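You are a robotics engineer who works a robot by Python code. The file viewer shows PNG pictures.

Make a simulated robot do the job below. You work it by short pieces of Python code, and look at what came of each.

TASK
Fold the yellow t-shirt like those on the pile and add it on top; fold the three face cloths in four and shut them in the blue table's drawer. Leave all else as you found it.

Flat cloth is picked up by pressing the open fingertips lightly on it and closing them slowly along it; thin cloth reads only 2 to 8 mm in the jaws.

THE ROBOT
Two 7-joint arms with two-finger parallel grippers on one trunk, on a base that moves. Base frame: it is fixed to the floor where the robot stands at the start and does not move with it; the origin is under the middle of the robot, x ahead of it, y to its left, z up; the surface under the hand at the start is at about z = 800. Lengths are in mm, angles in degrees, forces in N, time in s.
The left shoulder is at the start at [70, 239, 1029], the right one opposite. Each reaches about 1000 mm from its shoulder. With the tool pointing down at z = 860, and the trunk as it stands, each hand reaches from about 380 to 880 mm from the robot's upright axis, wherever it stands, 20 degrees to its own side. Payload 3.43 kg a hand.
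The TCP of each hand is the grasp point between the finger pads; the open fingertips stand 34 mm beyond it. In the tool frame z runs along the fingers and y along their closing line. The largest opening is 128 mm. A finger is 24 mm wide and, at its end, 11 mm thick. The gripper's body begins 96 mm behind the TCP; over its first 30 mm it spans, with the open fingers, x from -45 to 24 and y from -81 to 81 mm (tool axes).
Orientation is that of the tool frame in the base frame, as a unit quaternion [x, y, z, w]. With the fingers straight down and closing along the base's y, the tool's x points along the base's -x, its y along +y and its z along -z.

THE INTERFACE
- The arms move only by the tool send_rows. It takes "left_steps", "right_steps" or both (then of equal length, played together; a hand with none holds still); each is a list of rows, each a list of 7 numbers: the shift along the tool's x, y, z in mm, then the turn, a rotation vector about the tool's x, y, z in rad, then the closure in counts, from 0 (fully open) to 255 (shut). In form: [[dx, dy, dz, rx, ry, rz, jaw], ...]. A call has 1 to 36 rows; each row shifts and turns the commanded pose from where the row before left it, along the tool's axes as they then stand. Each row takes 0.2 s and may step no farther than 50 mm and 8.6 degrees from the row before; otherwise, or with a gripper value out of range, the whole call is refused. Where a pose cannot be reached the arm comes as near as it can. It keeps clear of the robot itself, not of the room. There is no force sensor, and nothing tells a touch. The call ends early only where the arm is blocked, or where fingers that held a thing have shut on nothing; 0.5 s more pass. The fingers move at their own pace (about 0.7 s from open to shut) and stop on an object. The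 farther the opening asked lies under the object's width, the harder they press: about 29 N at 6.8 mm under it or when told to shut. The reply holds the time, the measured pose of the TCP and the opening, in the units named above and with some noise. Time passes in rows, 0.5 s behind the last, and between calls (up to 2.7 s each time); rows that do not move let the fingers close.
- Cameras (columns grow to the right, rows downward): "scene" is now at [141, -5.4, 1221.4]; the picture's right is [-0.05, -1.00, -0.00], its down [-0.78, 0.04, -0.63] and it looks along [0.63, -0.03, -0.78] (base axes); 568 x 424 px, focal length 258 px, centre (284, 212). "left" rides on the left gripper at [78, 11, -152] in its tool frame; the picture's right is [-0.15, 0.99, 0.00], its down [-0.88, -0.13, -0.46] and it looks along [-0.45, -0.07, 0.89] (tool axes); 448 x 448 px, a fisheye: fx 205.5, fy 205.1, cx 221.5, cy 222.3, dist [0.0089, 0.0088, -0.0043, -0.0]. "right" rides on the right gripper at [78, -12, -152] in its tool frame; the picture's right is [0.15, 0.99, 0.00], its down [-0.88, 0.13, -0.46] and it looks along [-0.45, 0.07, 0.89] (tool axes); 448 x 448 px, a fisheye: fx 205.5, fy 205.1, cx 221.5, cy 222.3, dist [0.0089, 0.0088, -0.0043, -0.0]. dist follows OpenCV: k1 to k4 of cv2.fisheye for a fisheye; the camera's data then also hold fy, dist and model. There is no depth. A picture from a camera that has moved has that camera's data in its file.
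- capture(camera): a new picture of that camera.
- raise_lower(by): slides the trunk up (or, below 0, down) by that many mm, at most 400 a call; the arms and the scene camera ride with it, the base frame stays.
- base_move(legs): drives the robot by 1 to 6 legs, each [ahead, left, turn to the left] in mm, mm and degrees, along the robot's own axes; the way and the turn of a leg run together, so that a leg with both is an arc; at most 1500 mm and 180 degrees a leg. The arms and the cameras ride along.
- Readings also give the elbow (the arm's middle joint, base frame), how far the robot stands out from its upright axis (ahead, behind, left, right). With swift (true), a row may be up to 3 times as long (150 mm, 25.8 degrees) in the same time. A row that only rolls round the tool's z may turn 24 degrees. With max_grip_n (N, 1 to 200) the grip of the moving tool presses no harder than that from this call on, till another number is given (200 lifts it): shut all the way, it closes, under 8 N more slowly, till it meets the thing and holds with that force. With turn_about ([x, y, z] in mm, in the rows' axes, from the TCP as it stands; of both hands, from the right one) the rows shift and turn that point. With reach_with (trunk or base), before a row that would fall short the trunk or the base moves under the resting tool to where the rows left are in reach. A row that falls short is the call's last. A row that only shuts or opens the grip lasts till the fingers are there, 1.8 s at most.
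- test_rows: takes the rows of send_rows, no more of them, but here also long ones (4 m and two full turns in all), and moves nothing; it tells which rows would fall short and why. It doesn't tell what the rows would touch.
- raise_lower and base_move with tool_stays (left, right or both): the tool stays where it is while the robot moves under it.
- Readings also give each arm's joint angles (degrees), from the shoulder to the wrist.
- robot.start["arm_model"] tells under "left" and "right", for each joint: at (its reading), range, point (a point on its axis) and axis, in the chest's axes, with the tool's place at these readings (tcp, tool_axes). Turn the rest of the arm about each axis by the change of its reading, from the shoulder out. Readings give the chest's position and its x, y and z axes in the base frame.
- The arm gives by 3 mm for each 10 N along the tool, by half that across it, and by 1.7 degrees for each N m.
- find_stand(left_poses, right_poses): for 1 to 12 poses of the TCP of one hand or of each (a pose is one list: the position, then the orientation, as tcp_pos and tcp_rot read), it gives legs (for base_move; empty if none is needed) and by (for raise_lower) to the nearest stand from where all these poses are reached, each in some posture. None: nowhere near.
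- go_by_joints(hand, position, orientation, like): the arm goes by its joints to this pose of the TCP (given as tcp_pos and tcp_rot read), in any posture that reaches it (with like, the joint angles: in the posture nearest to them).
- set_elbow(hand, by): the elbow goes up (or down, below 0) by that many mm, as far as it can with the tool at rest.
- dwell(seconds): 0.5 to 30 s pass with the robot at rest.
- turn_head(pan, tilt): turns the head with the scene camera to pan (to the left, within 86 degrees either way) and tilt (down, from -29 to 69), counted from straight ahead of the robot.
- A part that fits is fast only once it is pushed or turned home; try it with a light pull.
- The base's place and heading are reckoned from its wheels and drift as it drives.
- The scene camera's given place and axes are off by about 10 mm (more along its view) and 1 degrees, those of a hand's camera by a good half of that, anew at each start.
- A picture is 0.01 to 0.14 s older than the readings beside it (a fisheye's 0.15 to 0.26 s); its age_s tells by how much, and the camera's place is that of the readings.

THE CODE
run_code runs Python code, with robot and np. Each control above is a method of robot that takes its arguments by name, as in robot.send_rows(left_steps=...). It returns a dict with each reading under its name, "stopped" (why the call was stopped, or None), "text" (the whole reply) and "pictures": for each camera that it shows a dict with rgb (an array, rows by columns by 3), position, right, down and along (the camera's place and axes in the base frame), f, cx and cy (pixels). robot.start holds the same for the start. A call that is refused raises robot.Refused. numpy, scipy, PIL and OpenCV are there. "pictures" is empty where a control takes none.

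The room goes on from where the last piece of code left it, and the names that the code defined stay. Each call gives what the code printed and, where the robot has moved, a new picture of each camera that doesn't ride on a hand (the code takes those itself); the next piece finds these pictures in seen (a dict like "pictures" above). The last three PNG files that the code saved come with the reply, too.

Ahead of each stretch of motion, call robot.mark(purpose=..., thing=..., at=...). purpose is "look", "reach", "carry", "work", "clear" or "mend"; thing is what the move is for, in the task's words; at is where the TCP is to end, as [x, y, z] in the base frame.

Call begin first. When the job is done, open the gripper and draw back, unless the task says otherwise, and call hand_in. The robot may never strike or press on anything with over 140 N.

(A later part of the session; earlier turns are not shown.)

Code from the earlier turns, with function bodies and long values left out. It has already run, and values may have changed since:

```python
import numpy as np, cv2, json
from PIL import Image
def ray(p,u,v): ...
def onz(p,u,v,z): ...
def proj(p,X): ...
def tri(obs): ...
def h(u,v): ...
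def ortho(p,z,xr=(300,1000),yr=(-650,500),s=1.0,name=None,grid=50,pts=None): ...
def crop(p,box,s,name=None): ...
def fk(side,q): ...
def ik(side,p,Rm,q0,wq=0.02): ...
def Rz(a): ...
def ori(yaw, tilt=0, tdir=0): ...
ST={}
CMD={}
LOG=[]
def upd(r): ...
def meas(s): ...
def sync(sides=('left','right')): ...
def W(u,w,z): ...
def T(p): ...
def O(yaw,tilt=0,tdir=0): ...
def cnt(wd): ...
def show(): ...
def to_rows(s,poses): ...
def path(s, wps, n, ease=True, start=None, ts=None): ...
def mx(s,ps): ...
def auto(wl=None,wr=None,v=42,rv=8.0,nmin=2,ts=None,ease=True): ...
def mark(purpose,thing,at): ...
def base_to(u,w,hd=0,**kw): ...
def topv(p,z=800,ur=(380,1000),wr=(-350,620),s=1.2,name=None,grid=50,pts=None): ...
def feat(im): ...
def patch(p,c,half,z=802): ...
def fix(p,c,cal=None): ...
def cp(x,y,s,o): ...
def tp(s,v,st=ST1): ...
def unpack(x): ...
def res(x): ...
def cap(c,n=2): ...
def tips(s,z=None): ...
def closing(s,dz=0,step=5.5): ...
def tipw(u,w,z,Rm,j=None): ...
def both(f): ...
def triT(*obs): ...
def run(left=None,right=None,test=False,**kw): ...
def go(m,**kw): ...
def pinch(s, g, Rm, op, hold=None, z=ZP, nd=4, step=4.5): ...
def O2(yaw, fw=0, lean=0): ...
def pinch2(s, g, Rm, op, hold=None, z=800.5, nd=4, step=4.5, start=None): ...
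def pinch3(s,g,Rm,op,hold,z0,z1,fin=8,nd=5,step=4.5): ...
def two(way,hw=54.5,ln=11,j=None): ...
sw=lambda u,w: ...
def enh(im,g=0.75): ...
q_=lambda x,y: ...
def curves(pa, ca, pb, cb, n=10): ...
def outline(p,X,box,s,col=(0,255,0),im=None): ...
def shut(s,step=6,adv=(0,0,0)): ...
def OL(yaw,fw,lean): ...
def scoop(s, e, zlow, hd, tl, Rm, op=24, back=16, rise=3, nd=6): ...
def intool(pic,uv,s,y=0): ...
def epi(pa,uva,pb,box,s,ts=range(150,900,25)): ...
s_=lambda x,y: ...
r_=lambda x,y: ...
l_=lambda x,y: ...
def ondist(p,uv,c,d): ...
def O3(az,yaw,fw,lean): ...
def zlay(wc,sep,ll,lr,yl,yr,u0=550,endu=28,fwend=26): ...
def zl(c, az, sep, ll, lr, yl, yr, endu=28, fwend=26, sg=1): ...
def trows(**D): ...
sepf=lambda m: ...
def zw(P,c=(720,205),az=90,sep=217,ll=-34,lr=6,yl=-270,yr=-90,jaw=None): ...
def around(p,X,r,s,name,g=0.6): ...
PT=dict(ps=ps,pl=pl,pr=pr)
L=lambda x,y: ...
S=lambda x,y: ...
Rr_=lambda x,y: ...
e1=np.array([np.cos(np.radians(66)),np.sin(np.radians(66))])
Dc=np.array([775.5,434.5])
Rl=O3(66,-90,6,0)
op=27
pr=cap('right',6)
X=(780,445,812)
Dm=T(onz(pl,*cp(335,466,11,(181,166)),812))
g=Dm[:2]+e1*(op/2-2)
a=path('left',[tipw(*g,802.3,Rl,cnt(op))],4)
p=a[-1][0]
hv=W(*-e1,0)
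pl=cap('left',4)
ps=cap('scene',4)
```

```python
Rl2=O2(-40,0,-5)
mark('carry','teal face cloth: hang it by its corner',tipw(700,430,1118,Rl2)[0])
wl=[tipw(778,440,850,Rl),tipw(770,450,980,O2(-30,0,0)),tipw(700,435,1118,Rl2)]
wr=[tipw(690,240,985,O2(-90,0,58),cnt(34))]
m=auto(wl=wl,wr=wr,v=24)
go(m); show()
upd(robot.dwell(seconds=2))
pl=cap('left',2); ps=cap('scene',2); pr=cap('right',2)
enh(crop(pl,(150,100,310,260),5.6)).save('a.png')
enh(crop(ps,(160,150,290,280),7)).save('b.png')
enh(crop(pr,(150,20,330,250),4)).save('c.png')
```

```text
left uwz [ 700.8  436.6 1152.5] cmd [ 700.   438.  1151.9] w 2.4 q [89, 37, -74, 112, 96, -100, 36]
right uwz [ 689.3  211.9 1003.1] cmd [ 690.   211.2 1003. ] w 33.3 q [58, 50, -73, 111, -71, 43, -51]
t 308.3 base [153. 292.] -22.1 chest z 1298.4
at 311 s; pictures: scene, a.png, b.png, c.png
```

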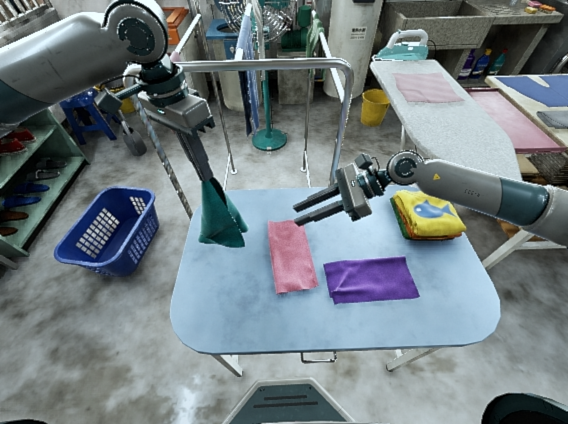

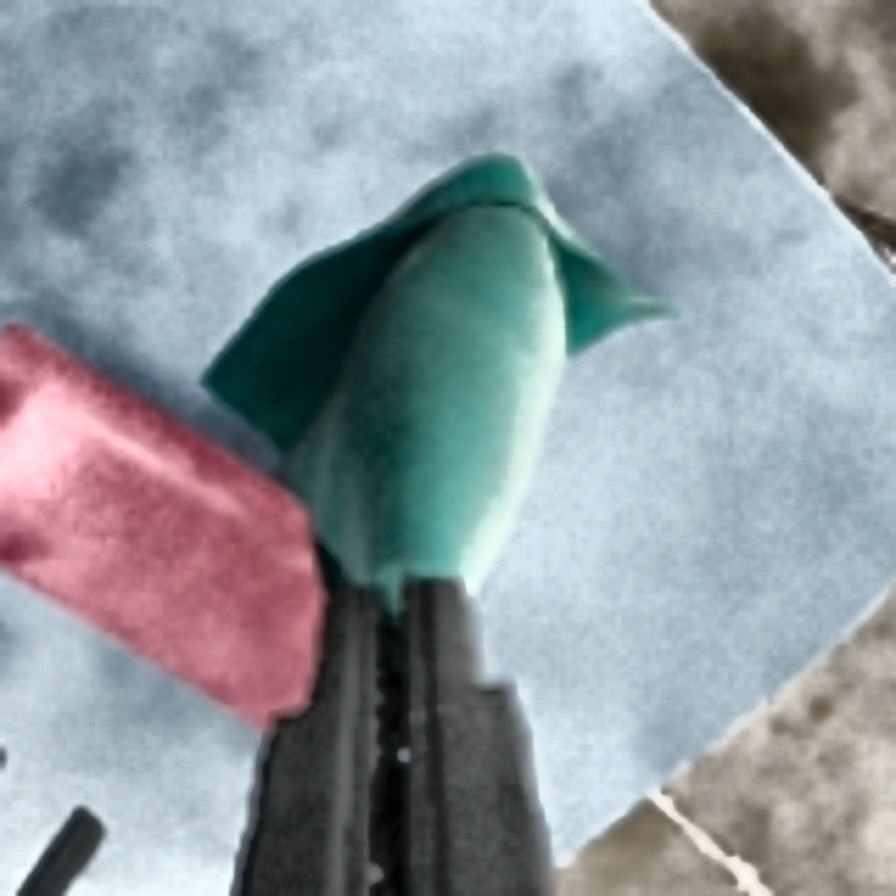

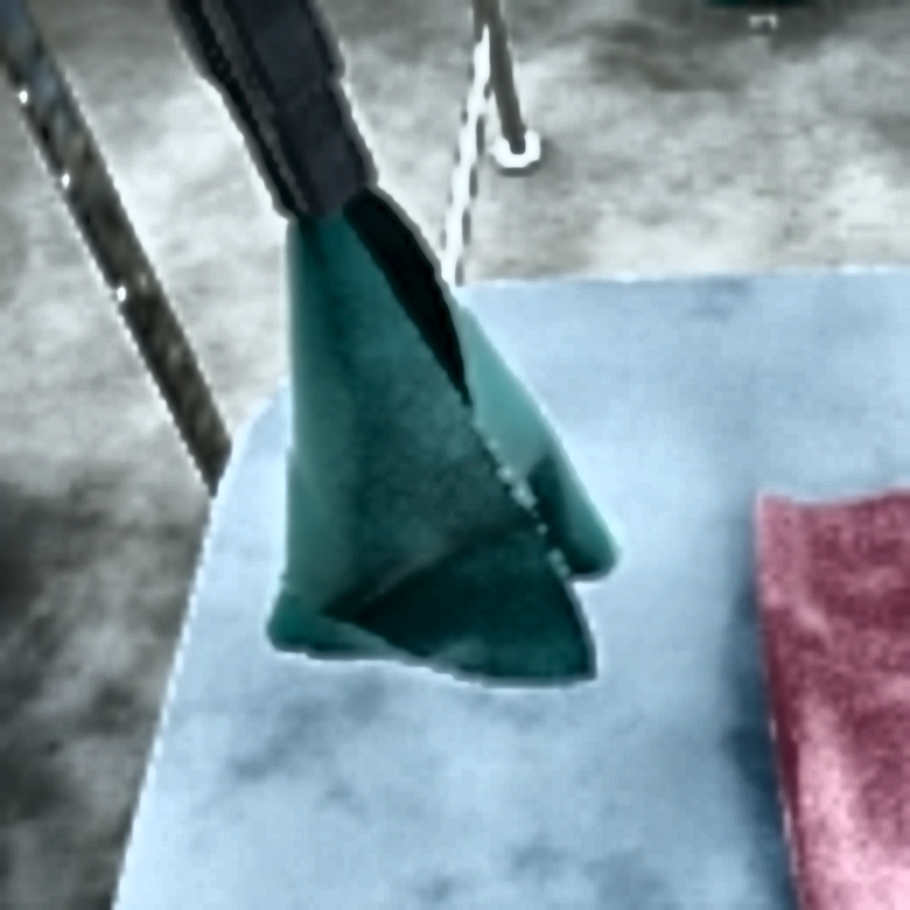

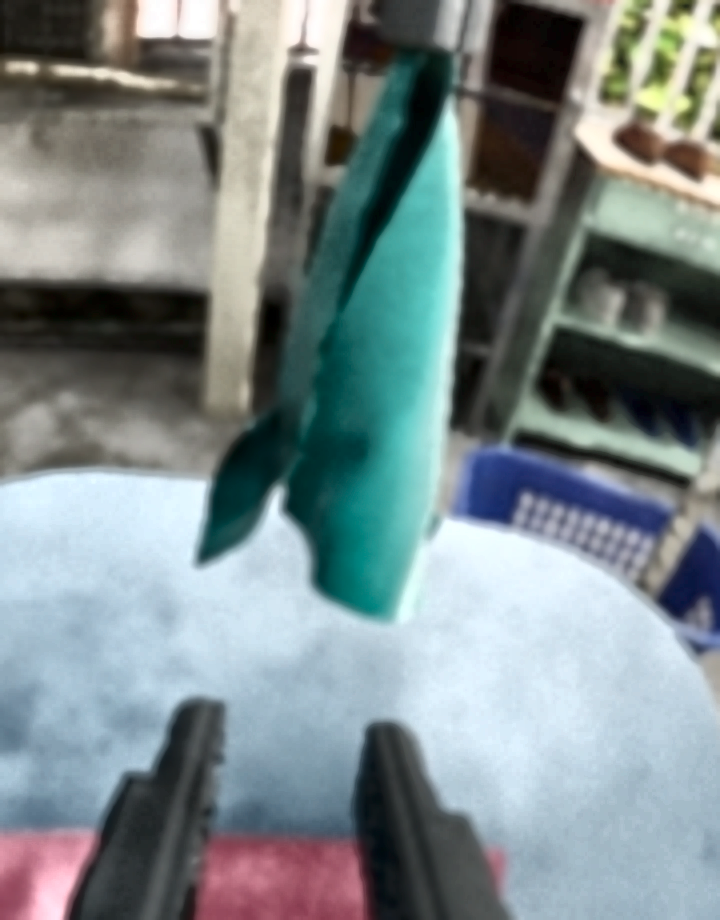

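```python
L=lambda x,y:(pl,cp(x,y,5.6,(150,100))); S=lambda x,y:(ps,cp(x,y,7,(160,150))); Rr_=lambda x,y:(pr,cp(x,y,4,(150,20)))
print('corner',triT(L(203,383),S(597,680),Rr_(198,565)))
print('lower edge',triT(L(290,272),S(470,683)),'fold',triT(L(500,155),S(272,635)))
print('up edge',triT(L(280,460),S(555,550),Rr_(272,415)))
print('far fold',triT(S(612,565),Rr_(400,620)))
ims=[]
for i in range(3):
    upd(robot.dwell(seconds=0.5)); q=cap('left',1); ims.append(np.asarray(crop(q,(170,115,280,225),3)))
Image.fromarray(np.hstack(ims)).save('a.png')
```

```text
corner (array([647., 374., 916.]), [1.2, 1.3, 0.3])
lower edge (array([646., 423., 915.]), [0.9, 0.9]) fold (array([671., 499., 917.]), [0.3, 0.3])
up edge (array([672., 389., 975.]), [8.1, 8.7, 6.1])
far fold (array([728., 380., 886.]), [9.0, 9.0])
at 313 s; pictures: scene, a.png
```

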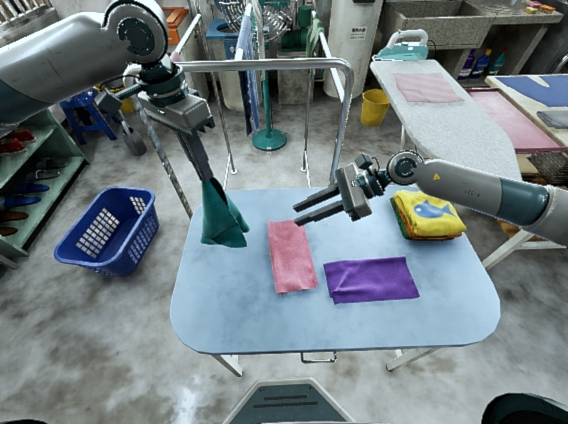

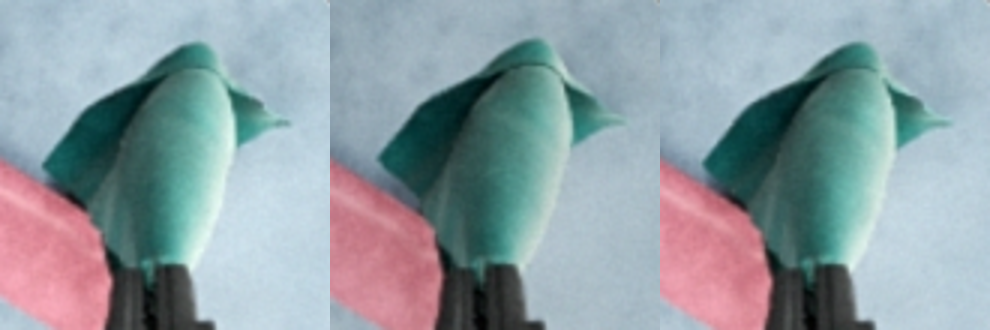

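```python
Rg=O2(-90,-15,70); dz=T(Rg[:,2]); g=np.array([648.5,374,921.])
wr=[tipw(*(g-60*dz),Rg,cnt(34)),tipw(*(g-20*dz),Rg,cnt(32))]
for c in[(690,380),(670,380)]:
    Z=zl(c,-90,217,-20,10,90,-90,sg=-1)
    wl=Z[0][0]+Z[1][0]+Z[2][0]
    wr2=wr+[tipw(600,360,990,O3(-45,-90,0,42))]+Z[0][1]+Z[1][1]+Z[2][1]
    print(c,trows(left=path('left',wl,36,ease=False)),trows(right=path('right',wr2,36,ease=False)))
mark('reach','teal face cloth corner',tipw(*(g+17*dz),Rg)[0])
go(auto(wr=wr,v=28)); show()
pl=cap('left',2); ps=cap('scene',2); pr=cap('right',2)
enh(crop(pl,(140,110,260,230),7)).save('a.png')
enh(crop(ps,(205,205,285,275),11)).save('b.png')
enh(crop(pr,(170,140,280,250),8)).save('c.png')
```

```text
(690, 380) OK OK
(670, 380) OK OK
left uwz [ 700.8  437.1 1152.4] cmd [ 700.   438.  1151.9] w 2.4 q [89, 37, -74, 112, 96, -100, 36]
right uwz [652.6 324.7 938.8] cmd [653.3 323.3 938.8] w 33.3 q [48, 37, -75, 103, -63, 35, -52]
t 314.6 base [153. 292.] -22.1 chest z 1297.7
at 315 s; pictures: scene, a.png, b.png, c.png
```

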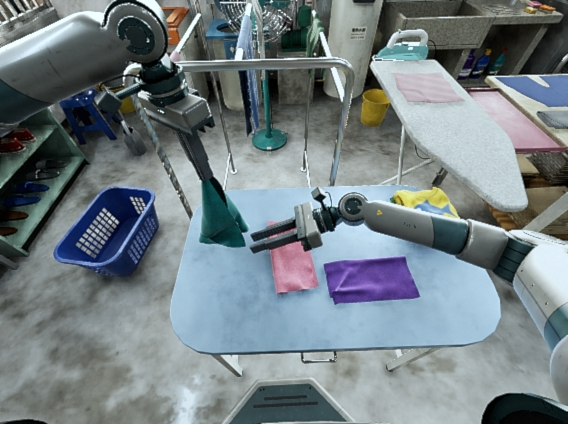

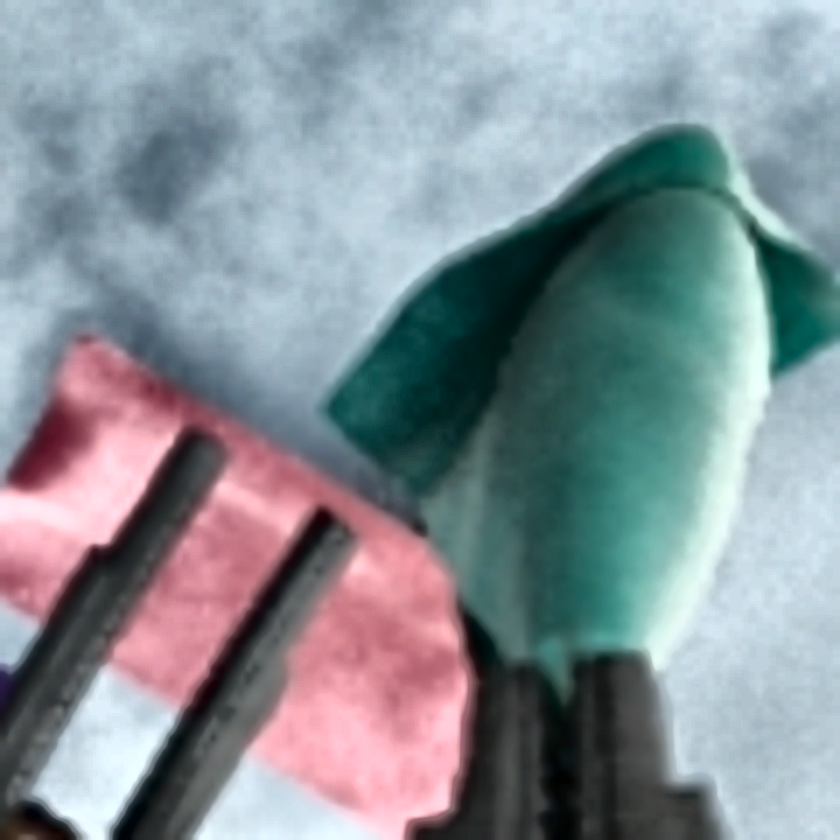

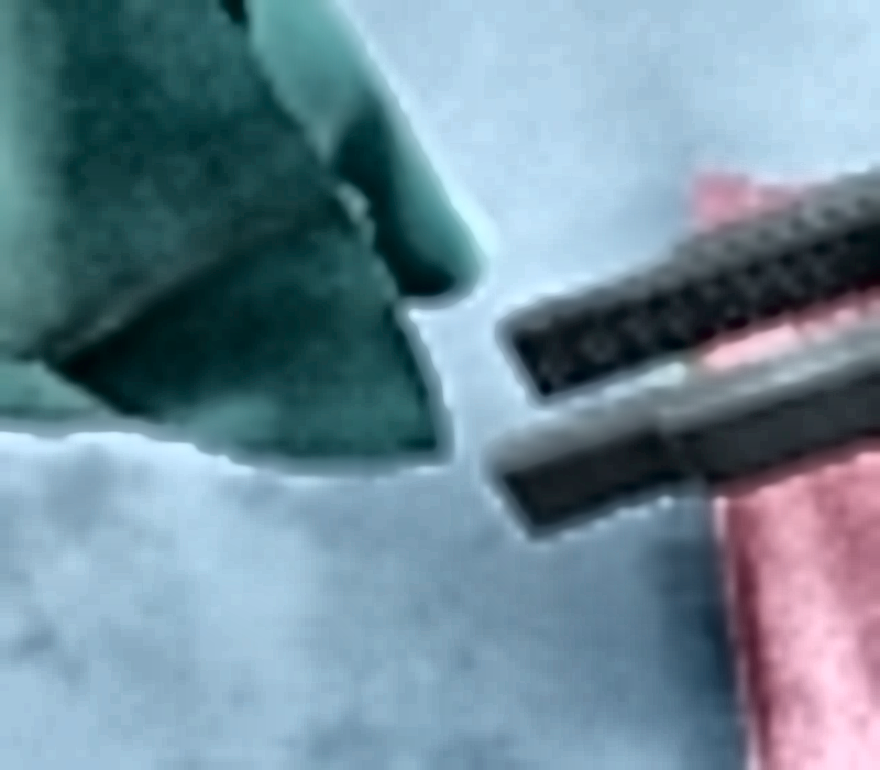

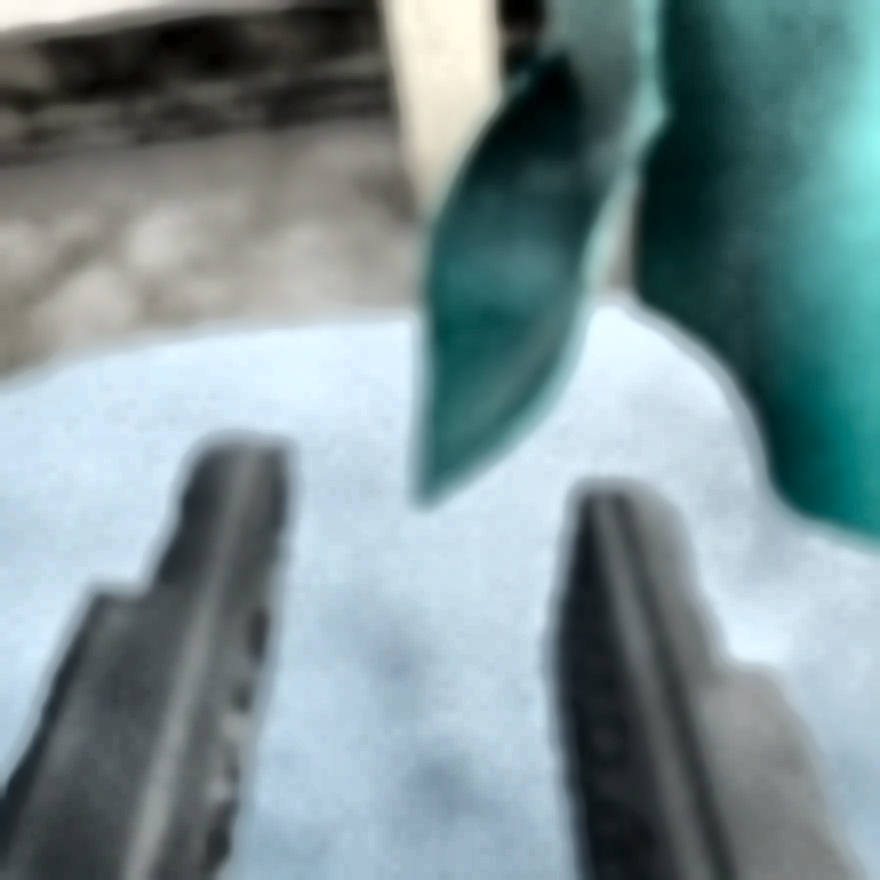

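```python
Cn,e=triT((pl,cp(325,412,7,(140,110))),(ps,cp(447,460,11,(205,205))),(pr,cp(422,505,8,(170,140)))); print(Cn,e)
assert np.linalg.norm(Cn-[647,374,916])<8
g=Cn+[3.5,0,7]
a=path('right',[tipw(*(g+18*dz),Rg,cnt(32))],4); p=a[-1][0]
a+=[(p,Rg,cnt(w_)) for w_ in (25,18,12,6,0)]
run(right=a); show()
pl=cap('left',2); ps=cap('scene',2); pr=cap('right',2)
enh(crop(pl,(140,110,260,230),7)).save('a.png')
enh(crop(ps,(205,205,285,275),11)).save('b.png')
enh(crop(pr,(170,140,280,250),8)).save('c.png')
```

```text
[646. 374. 917.] [1.8, 1.1, 0.9]
left uwz [ 700.7  437.3 1152.4] cmd [ 700.   438.  1151.9] w 2.4 q [89, 37, -74, 112, 96, -100, 36]
right uwz [650.4 360.7 929.1] cmd [650.9 359.  929.3] w 1.9 q [48, 33, -77, 102, -67, 32, -50]
t 317.9 base [153. 292.] -22.1 chest z 1297.7
at 318 s; pictures: scene, a.png, b.png, c.png
```

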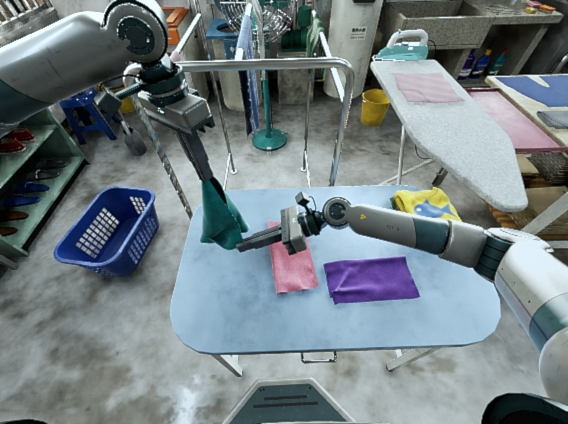

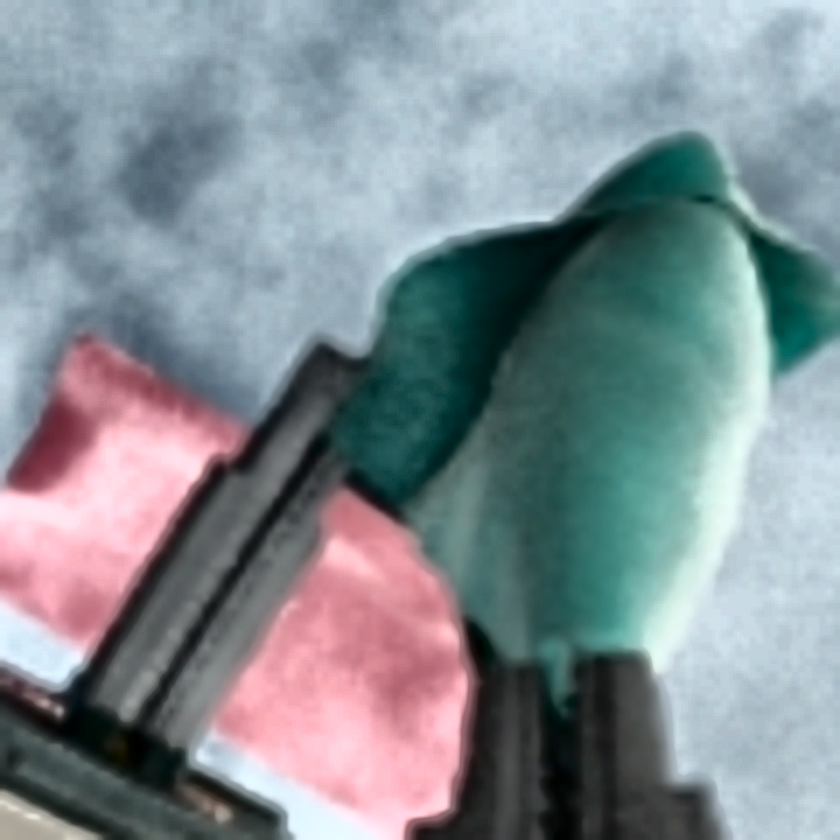

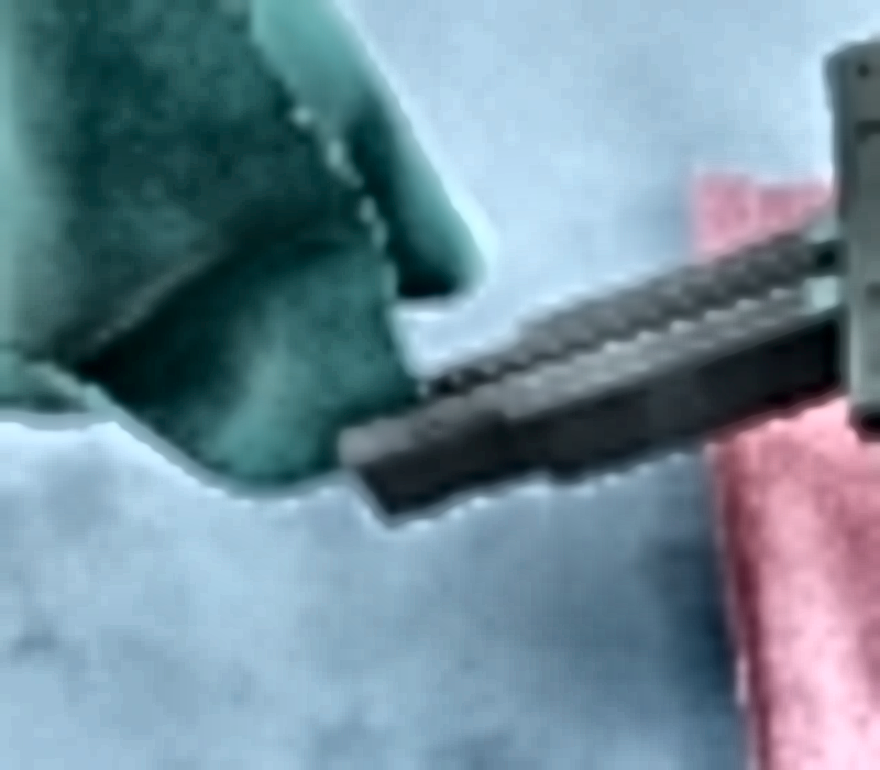

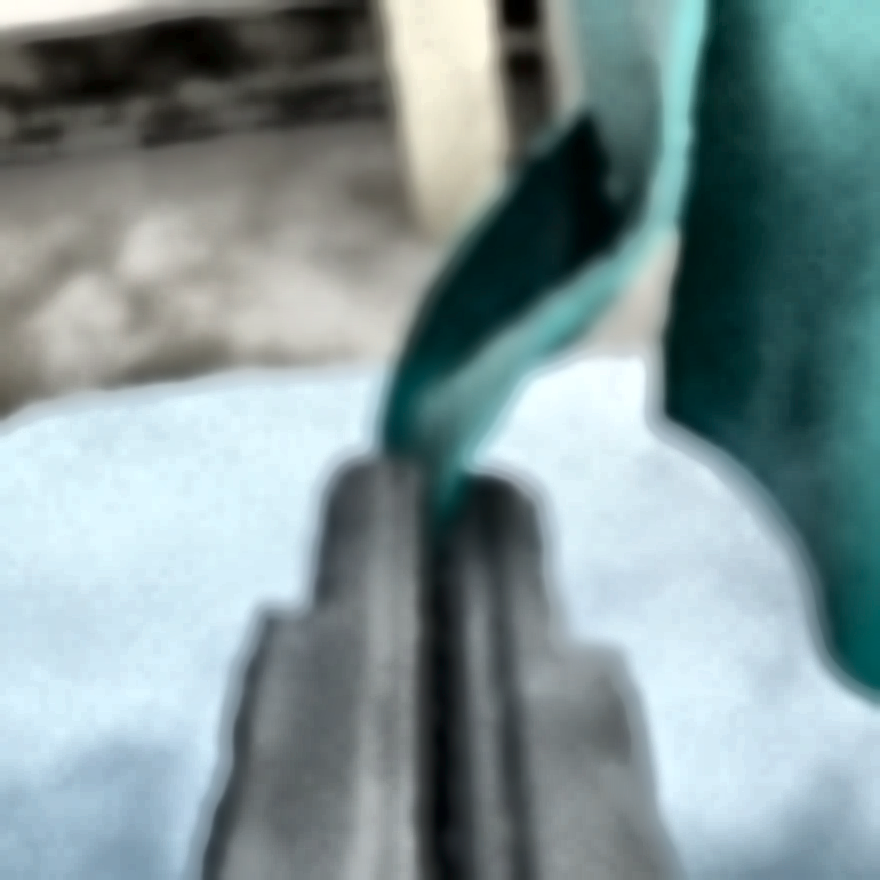

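```python
wl=[tipw(735,425,1122,O3(-90,70,3,-10)),tipw(790,388,1085,O3(-90,90,8,-20))]
wr=[tipw(592,382,995,O3(-48,-90,-4,42)),tipw(574,388,1085,O3(-90,-90,8,10))]
m=auto(wl=wl,wr=wr,v=30,ts=[1,2]); print(sepf(m))
assert sepf(m).max()<220
mark('work','teal face cloth: spread it by two corners',m['right'][-1][0])
go(m); show()
upd(robot.dwell(seconds=1.5))
pl=cap('left',2); ps=cap('scene',2); pr=cap('right',2)
enh(crop(pl,(120,0,340,290),3.2)).save('a.png')
enh(crop(ps,(160,140,320,300),5.5)).save('b.png')
enh(crop(pr,(120,0,340,290),3.2)).save('c.png')
```

```text
[210. 208. 206. 203. 202. 201. 199. 197. 195. 193. 192. 193. 195. 200.
 208. 214. 216.]
left uwz [ 802.2  393.2 1117.2] cmd [ 801.6  392.4 1116.6] w 2.4 q [90, 21, -83, 70, 108, -104, 51]
right uwz [ 567.9  394.5 1118. ] cmd [ 568.1  392.7 1118.2] w 1.9 q [88, -5, -80, 113, -93, 112, 115]
t 322.2 base [153. 292.] -22.1 chest z 1295.5
at 324 s; pictures: scene, a.png, b.png, c.png
```

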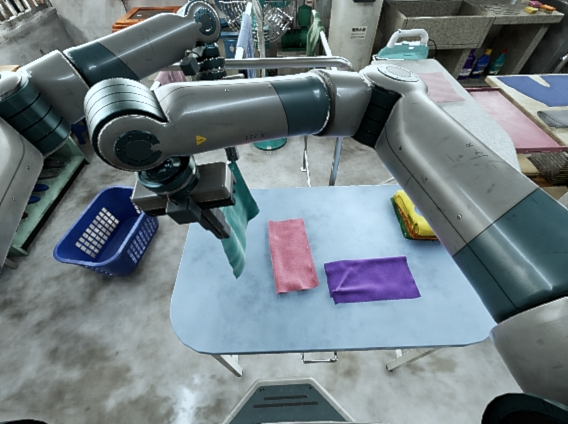

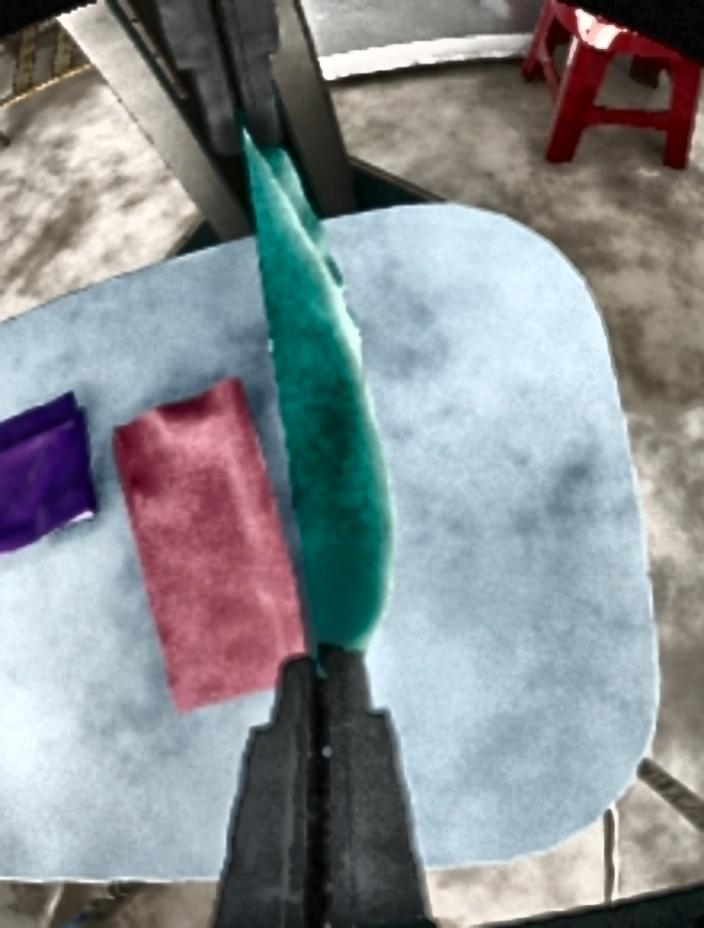

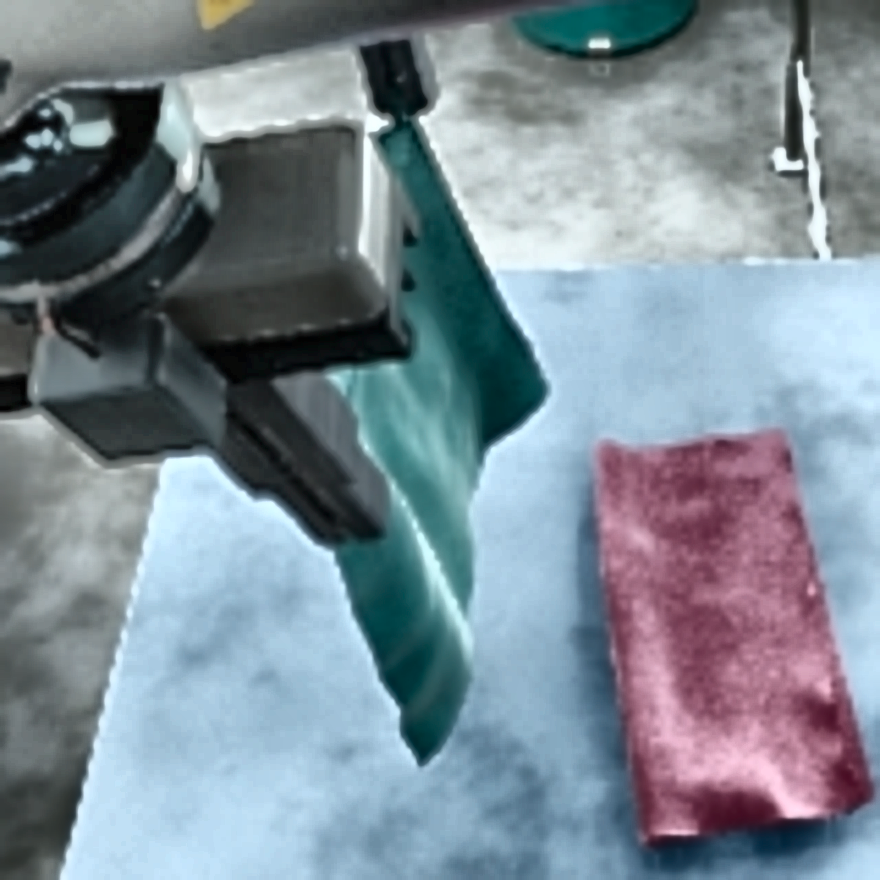

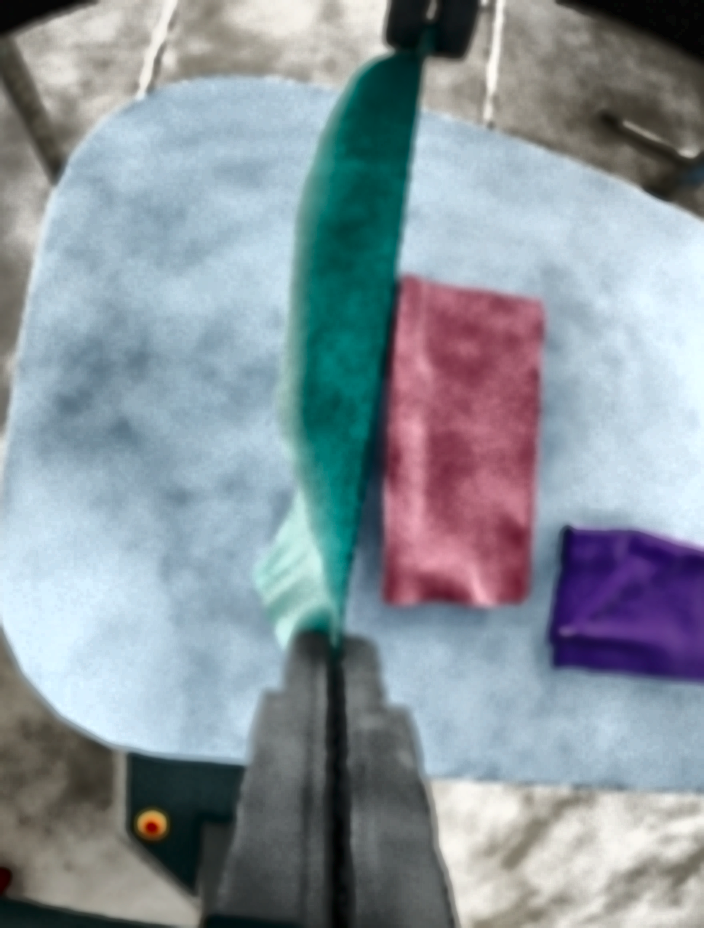

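```python
for z in(840,860,880): print(z,T(onz(ps,*cp(548,390,5.5,(160,140)),z)).round(),T(onz(ps,*cp(422,765,5.5,(160,140)),z)).round())
def zt(P,c,az=-90,sep=216): return zw([(-d,z,-fw) for d,z,fw in P],c=c,az=az,sep=sep,ll=-20,lr=10,yl=90,yr=-90)
m=auto(**zt([(-6,1052,-12),(8,1022,-14),(52,980,-16),(112,927,-16),(142,900,-12)],(682,388)),v=22)
mark('work','teal face cloth: lay its lower half',m['right'][-1][0])
go(m); show()
pl=cap('left',2); ps=cap('scene',2); pr=cap('right',2)
topv(pr,802,(510,870),(300,600),2.6,'c.png')
topv(pl,802,(510,870),(300,600),2.6,'a.png')
```

```text
840 [825. 347. 840.] [592. 406. 840.]
860 [809. 345. 860.] [582. 402. 860.]
880 [793. 343. 880.] [573. 398. 880.]
right hand would fall short: row 13, 14, 15 (row 13: the arm would meet the robot's body; short by 6.0 mm and 1.0 degrees; no clear posture reaches the last pose from here; it does with the base 71.0 mm ahead and 71.0 to the left; it does with the tool turned by [14.0, -5.0, 3.0] degrees about the base axes; with reach_with the robot looks for a place from which the rows are in reach)
Traceback (most recent call last):
  File "code128", line 6, in <module>
    go(m); show()
    ~~^^^
  File "code18", line 24, in go
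    if not run(**m,test=True): raise RuntimeError('not in reach')
                               ^^^^^^^^^^^^^^^^^^^^^^^^^^^^^^^^^^
RuntimeError: not in reach
at 324 s; pictures: scene
```

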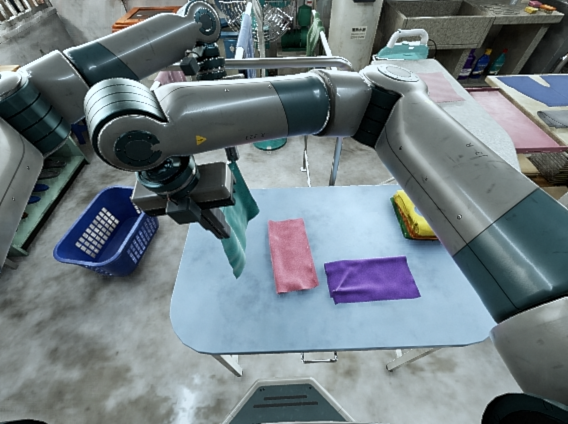

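```python
def zt(P,c,az=-90,sep=216,lr=10): return zw([(-d,z,-fw) for d,z,fw in P],c=c,az=az,sep=sep,ll=-20,lr=lr,yl=90,yr=-90)
for c,f,lr in[((682,384),-4,10),((695,384),-6,10),((682,384),-6,2),((695,384),0,6)]:
    way=[(-2,1052,-10),(12,1022,-12),(56,980,-12),(114,927,(f-12)/2),(142,900,f)]
    back=[(118,903,4),(76,880,13),(44,845,21),(22,815,25)]
    m=auto(**zt(way+back,c,lr=lr),v=22); print(c,f,lr,trows(**m))
```

```text
(682, 384) -4 10 OK
(695, 384) -6 10 OK
(682, 384) -6 2 OK
(695, 384) 0 6 OK
at 324 s; pictures: scene
```

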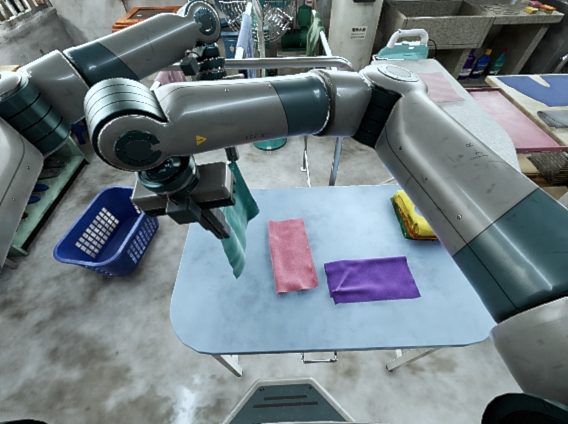

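```python
way=[(0,1052,-10),(14,1022,-12),(58,980,-11),(114,927,-6),(142,900,-2)]
m=auto(**zt(way,(686,392),lr=8),v=22)
mark('work','teal face cloth: lay its lower half',m['right'][-1][0])
go(m); show()
pl=cap('left',2); ps=cap('scene',2); pr=cap('right',2)
topv(pr,802,(510,870),(300,600),2.6,'c.png')
topv(pl,802,(510,870),(300,600),2.6,'a.png')
```

```text
left uwz [806.1 536.2 932.7] cmd [805.6 535.1 931.9] w 2.4 q [78, 30, -89, 67, 96, -96, 36]
right uwz [572.7 537.1 932.6] cmd [573.3 535.2 933.6] w 1.9 q [79, -19, -101, 88, -107, 87, 109]
t 327.6 base [153. 292.] -22.1 chest z 1297.6
at 328 s; pictures: scene, c.png, a.png
```

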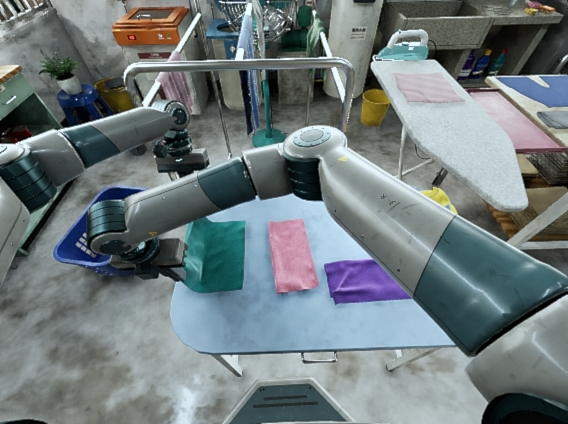

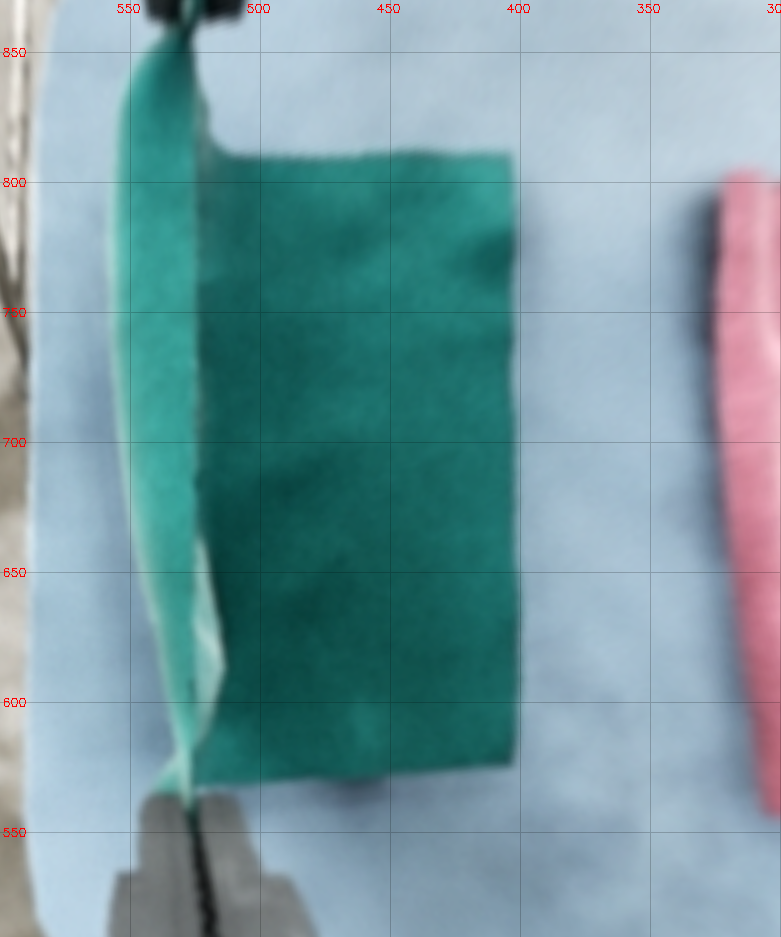

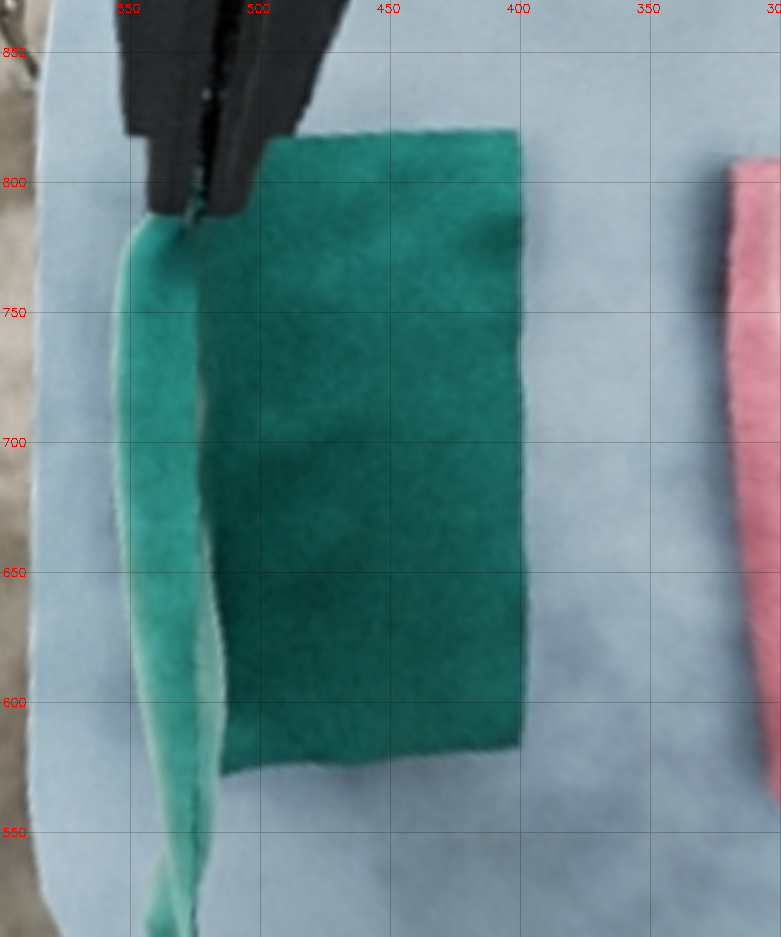

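```python
back=[(108,902,5),(72,880,13),(42,845,21),(21,815,25)]
m=auto(**zt(back,(692,401),lr=8),v=20)
mark('work','teal face cloth: fold in half',m['right'][-1][0])
go(m); show()
pl=cap('left',2); ps=cap('scene',2); pr=cap('right',2)
topv(pr,803,(510,870),(300,600),2.6,'c.png')
topv(pl,803,(510,870),(300,600),2.6,'a.png')
```

```text
left uwz [812.5 408.  844. ] cmd [811.6 408.5 844. ] w 2.6 q [73, 0, -102, 39, 83, -101, 46]
right uwz [578.7 409.1 845.3] cmd [579.3 407.8 845.5] w 1.9 q [66, 13, -105, 114, -136, 62, 113]
t 330.6 base [153. 292.] -22.1 chest z 1298.5
at 331 s; pictures: scene, c.png, a.png
```

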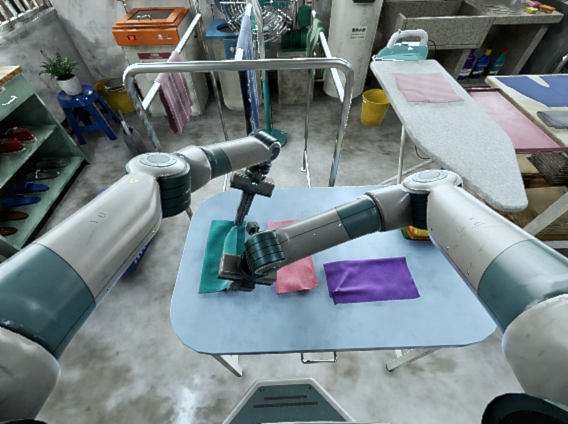

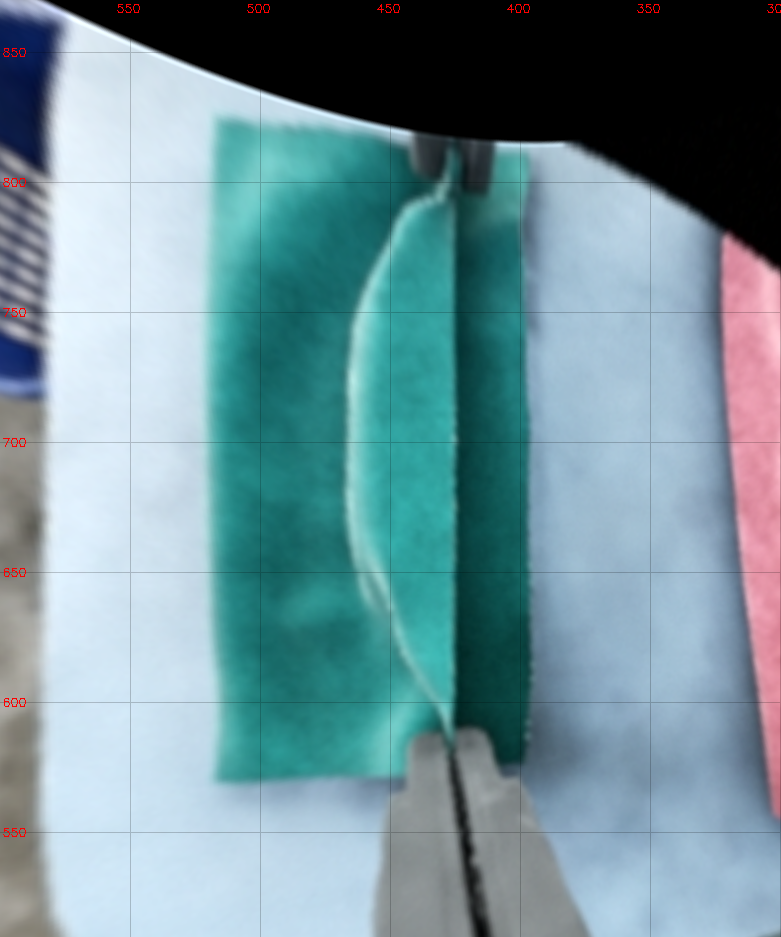

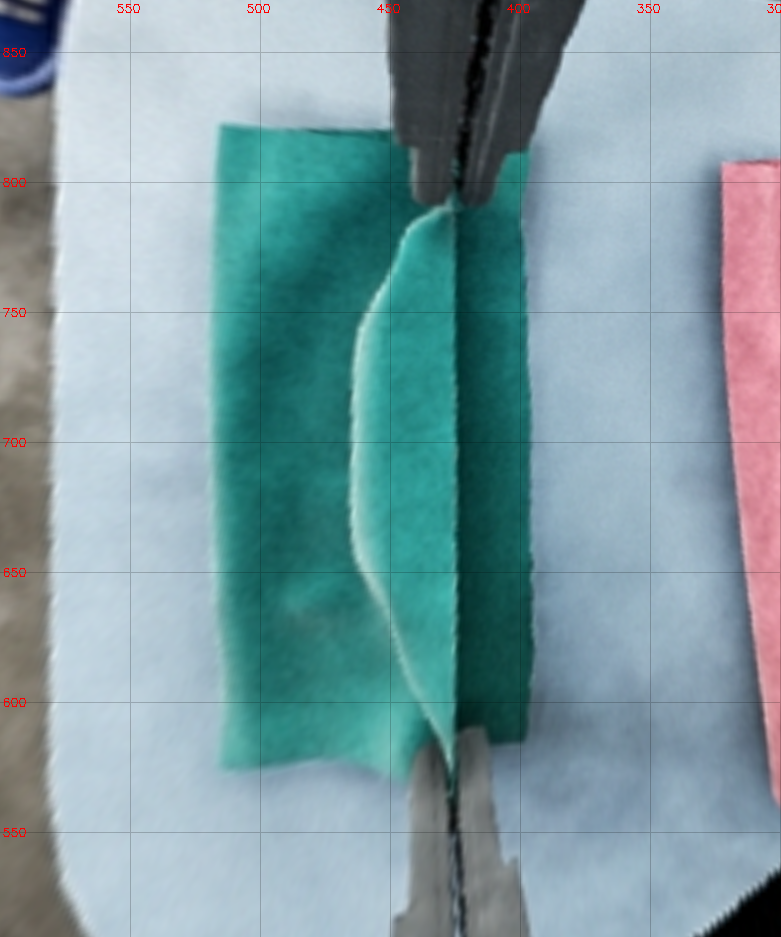

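```python
pL,RL=CMD['left']; pR,RR=CMD['right']
rl=[(pL+W(1,-5,-1),RL,255),(pL+W(1,-9,-2),RL,255),(pL+W(1,-11,1),RL,cnt(10)),(pL+W(1,-12,4),RL,cnt(18))]
rr=[(pR+W(-1,-3,-1),RR,255),(pR+W(-1,-6,-2),RR,255),(pR+W(-1,-8,0),RR,cnt(10)),(pR+W(-1,-9,3),RR,cnt(18))]
rl+=path('left',[(pL+W(9,-30,26),RL,cnt(20)),tipw(790,420,930,O3(-90,90,-8,-12),cnt(26))],7,start=rl[-1])
rr+=path('right',[(pR+W(-4,-28,26),RR,cnt(20)),tipw(570,330,930,O3(-85,-90,-10,8),cnt(26))],7,start=rr[-1])
mark('clear','teal face cloth',rr[-1][0])
go(dict(left=rl,right=rr)); show()
pl=cap('left',3); ps=cap('scene',2); pr=cap('right',3)
topv(pr,803,(510,870),(300,600),2.6,'c.png')
topv(pl,803,(510,870),(300,600),2.6,'a.png')
```

```text
left uwz [797.6 415.4 963.4] cmd [797.1 415.4 962.9] w 25.0 q [82, 20, -92, 76, 89, -96, 58]
right uwz [565.1 324.6 963.2] cmd [565.8 323.8 963.2] w 25.0 q [83, 16, -102, 129, -115, 77, 112]
t 333.4 base [153. 292.] -22.1 chest z 1298.0
at 333 s; pictures: scene, c.png, a.png
```

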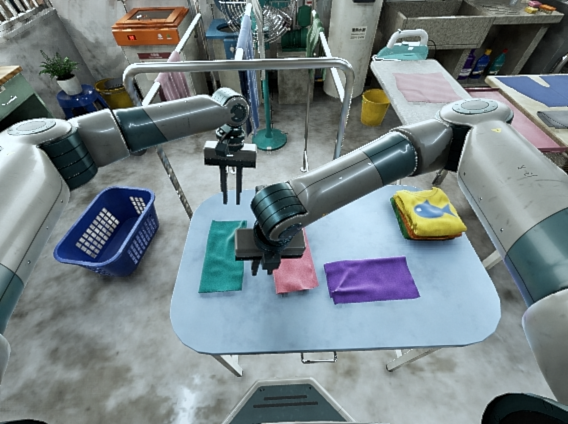

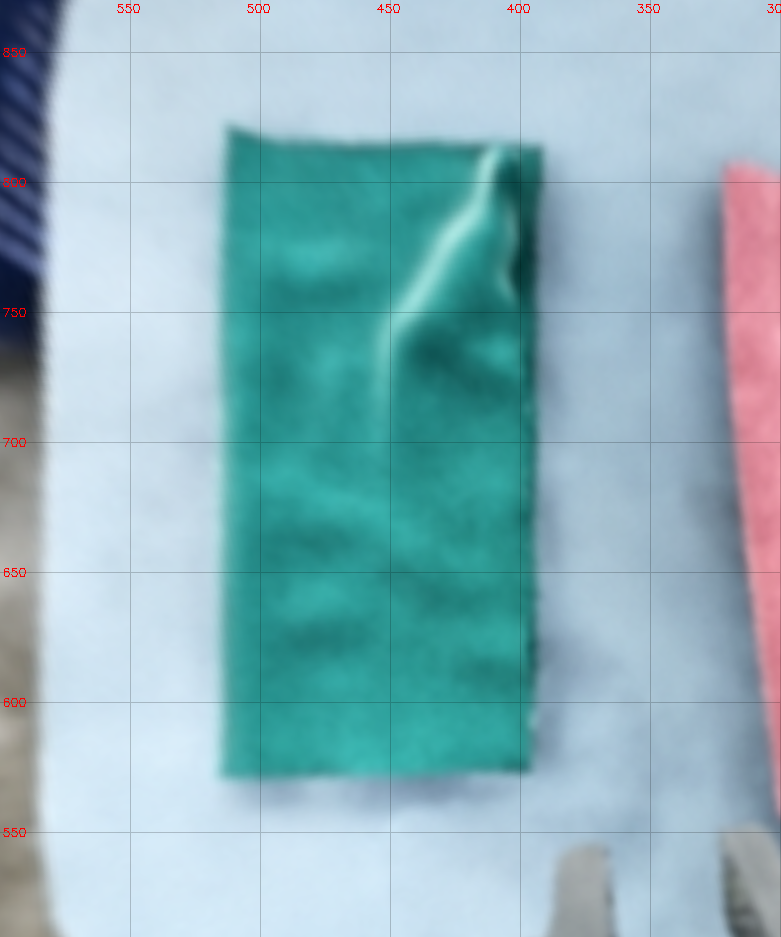

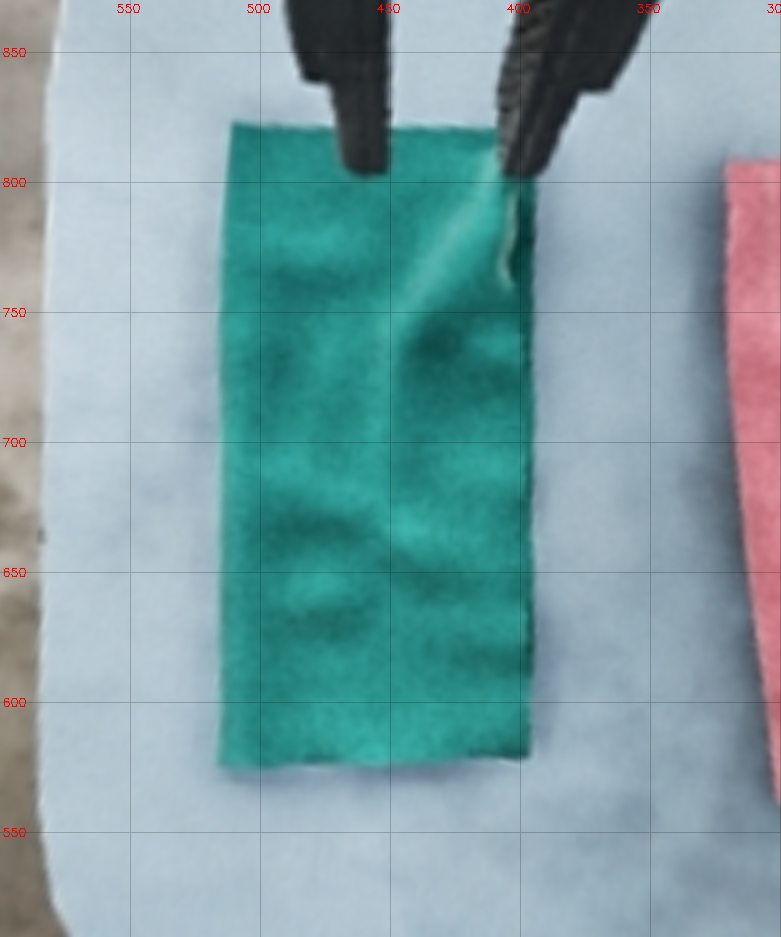

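```python
print({k:v for k,v in ST.items() if 'stand' in k or 'out' in k or 'chest' in k})
print(LOG[-1])
topv(pl,0,(-1200,700),(-700,1200),0.48,'a.png',grid=200)
crop(pl,(0,0,448,448),2,'b.png')
around(ps,(420,190,700),50,9,'c.png',0.8)
```

```text
{'stands out': [760.0, 300.0, 430.0, 400.0], 'chest position': [254.1, 210.2, 1298.0], 'chest axes': [[0.9273, -0.3743, -0.0047], [0.3743, 0.9273, -0.0001], [0.0044, -0.0017, 1.0]], "left joints allow a turn about the tool's z of": [220.0, -110.0], "right joints allow a turn about the tool's z of": [80.0, -330.0], 'left hand out of reach, approached as far as the arm can': 'row 2 (row 2: joint 4 at its end (1 is at the shoulder); short by 10.0 mm and 1.0 degrees)'}
clock: 333.4
left_tcp_pos: [895.1, 86.4, 963.4]
left_tcp_rot: [0.18, 0.976, 0.088, -0.089]
left_width: 25.0
left_joint angles: [81.8, 19.9, -92.1, 76.0, 89.1, -96.4, 57.8]
left_elbow: [826.0, 361.0, 1238.0]
right_tcp_pos: [645.6, 89.3, 963.2]
right_tcp_rot: [0.982, -0.152, 0.082, -0.077]
right_width: 25.0
right_joint angles: [83.1, 16.0, -101.9, 128.6, -115.3, 77.0, 111.7]
right_elbow: [578.0, -273.0, 1241.0]
left joints allow a turn about the tool's z of: [220.0, -110.0]
right joints allow a turn about the tool's z of: [80.0, -330.0]
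trunk travel left (down, up): [-779.0, 161.0]
robot x, y, heading: [251.3, 213.4, -22.1]
stands out: [760.0, 300.0, 430.0, 400.0]
chest position: [254.1, 210.2, 1298.0]
chest axes: [[0.9273, -0.3743, -0.0047], [0.3743, 0.9273, -0.0001], [0.0044, -0.0017, 1.0]]
head pan, tilt: [-3.1, 50.9]
at 333 s; pictures: a.png, b.png, c.png
```

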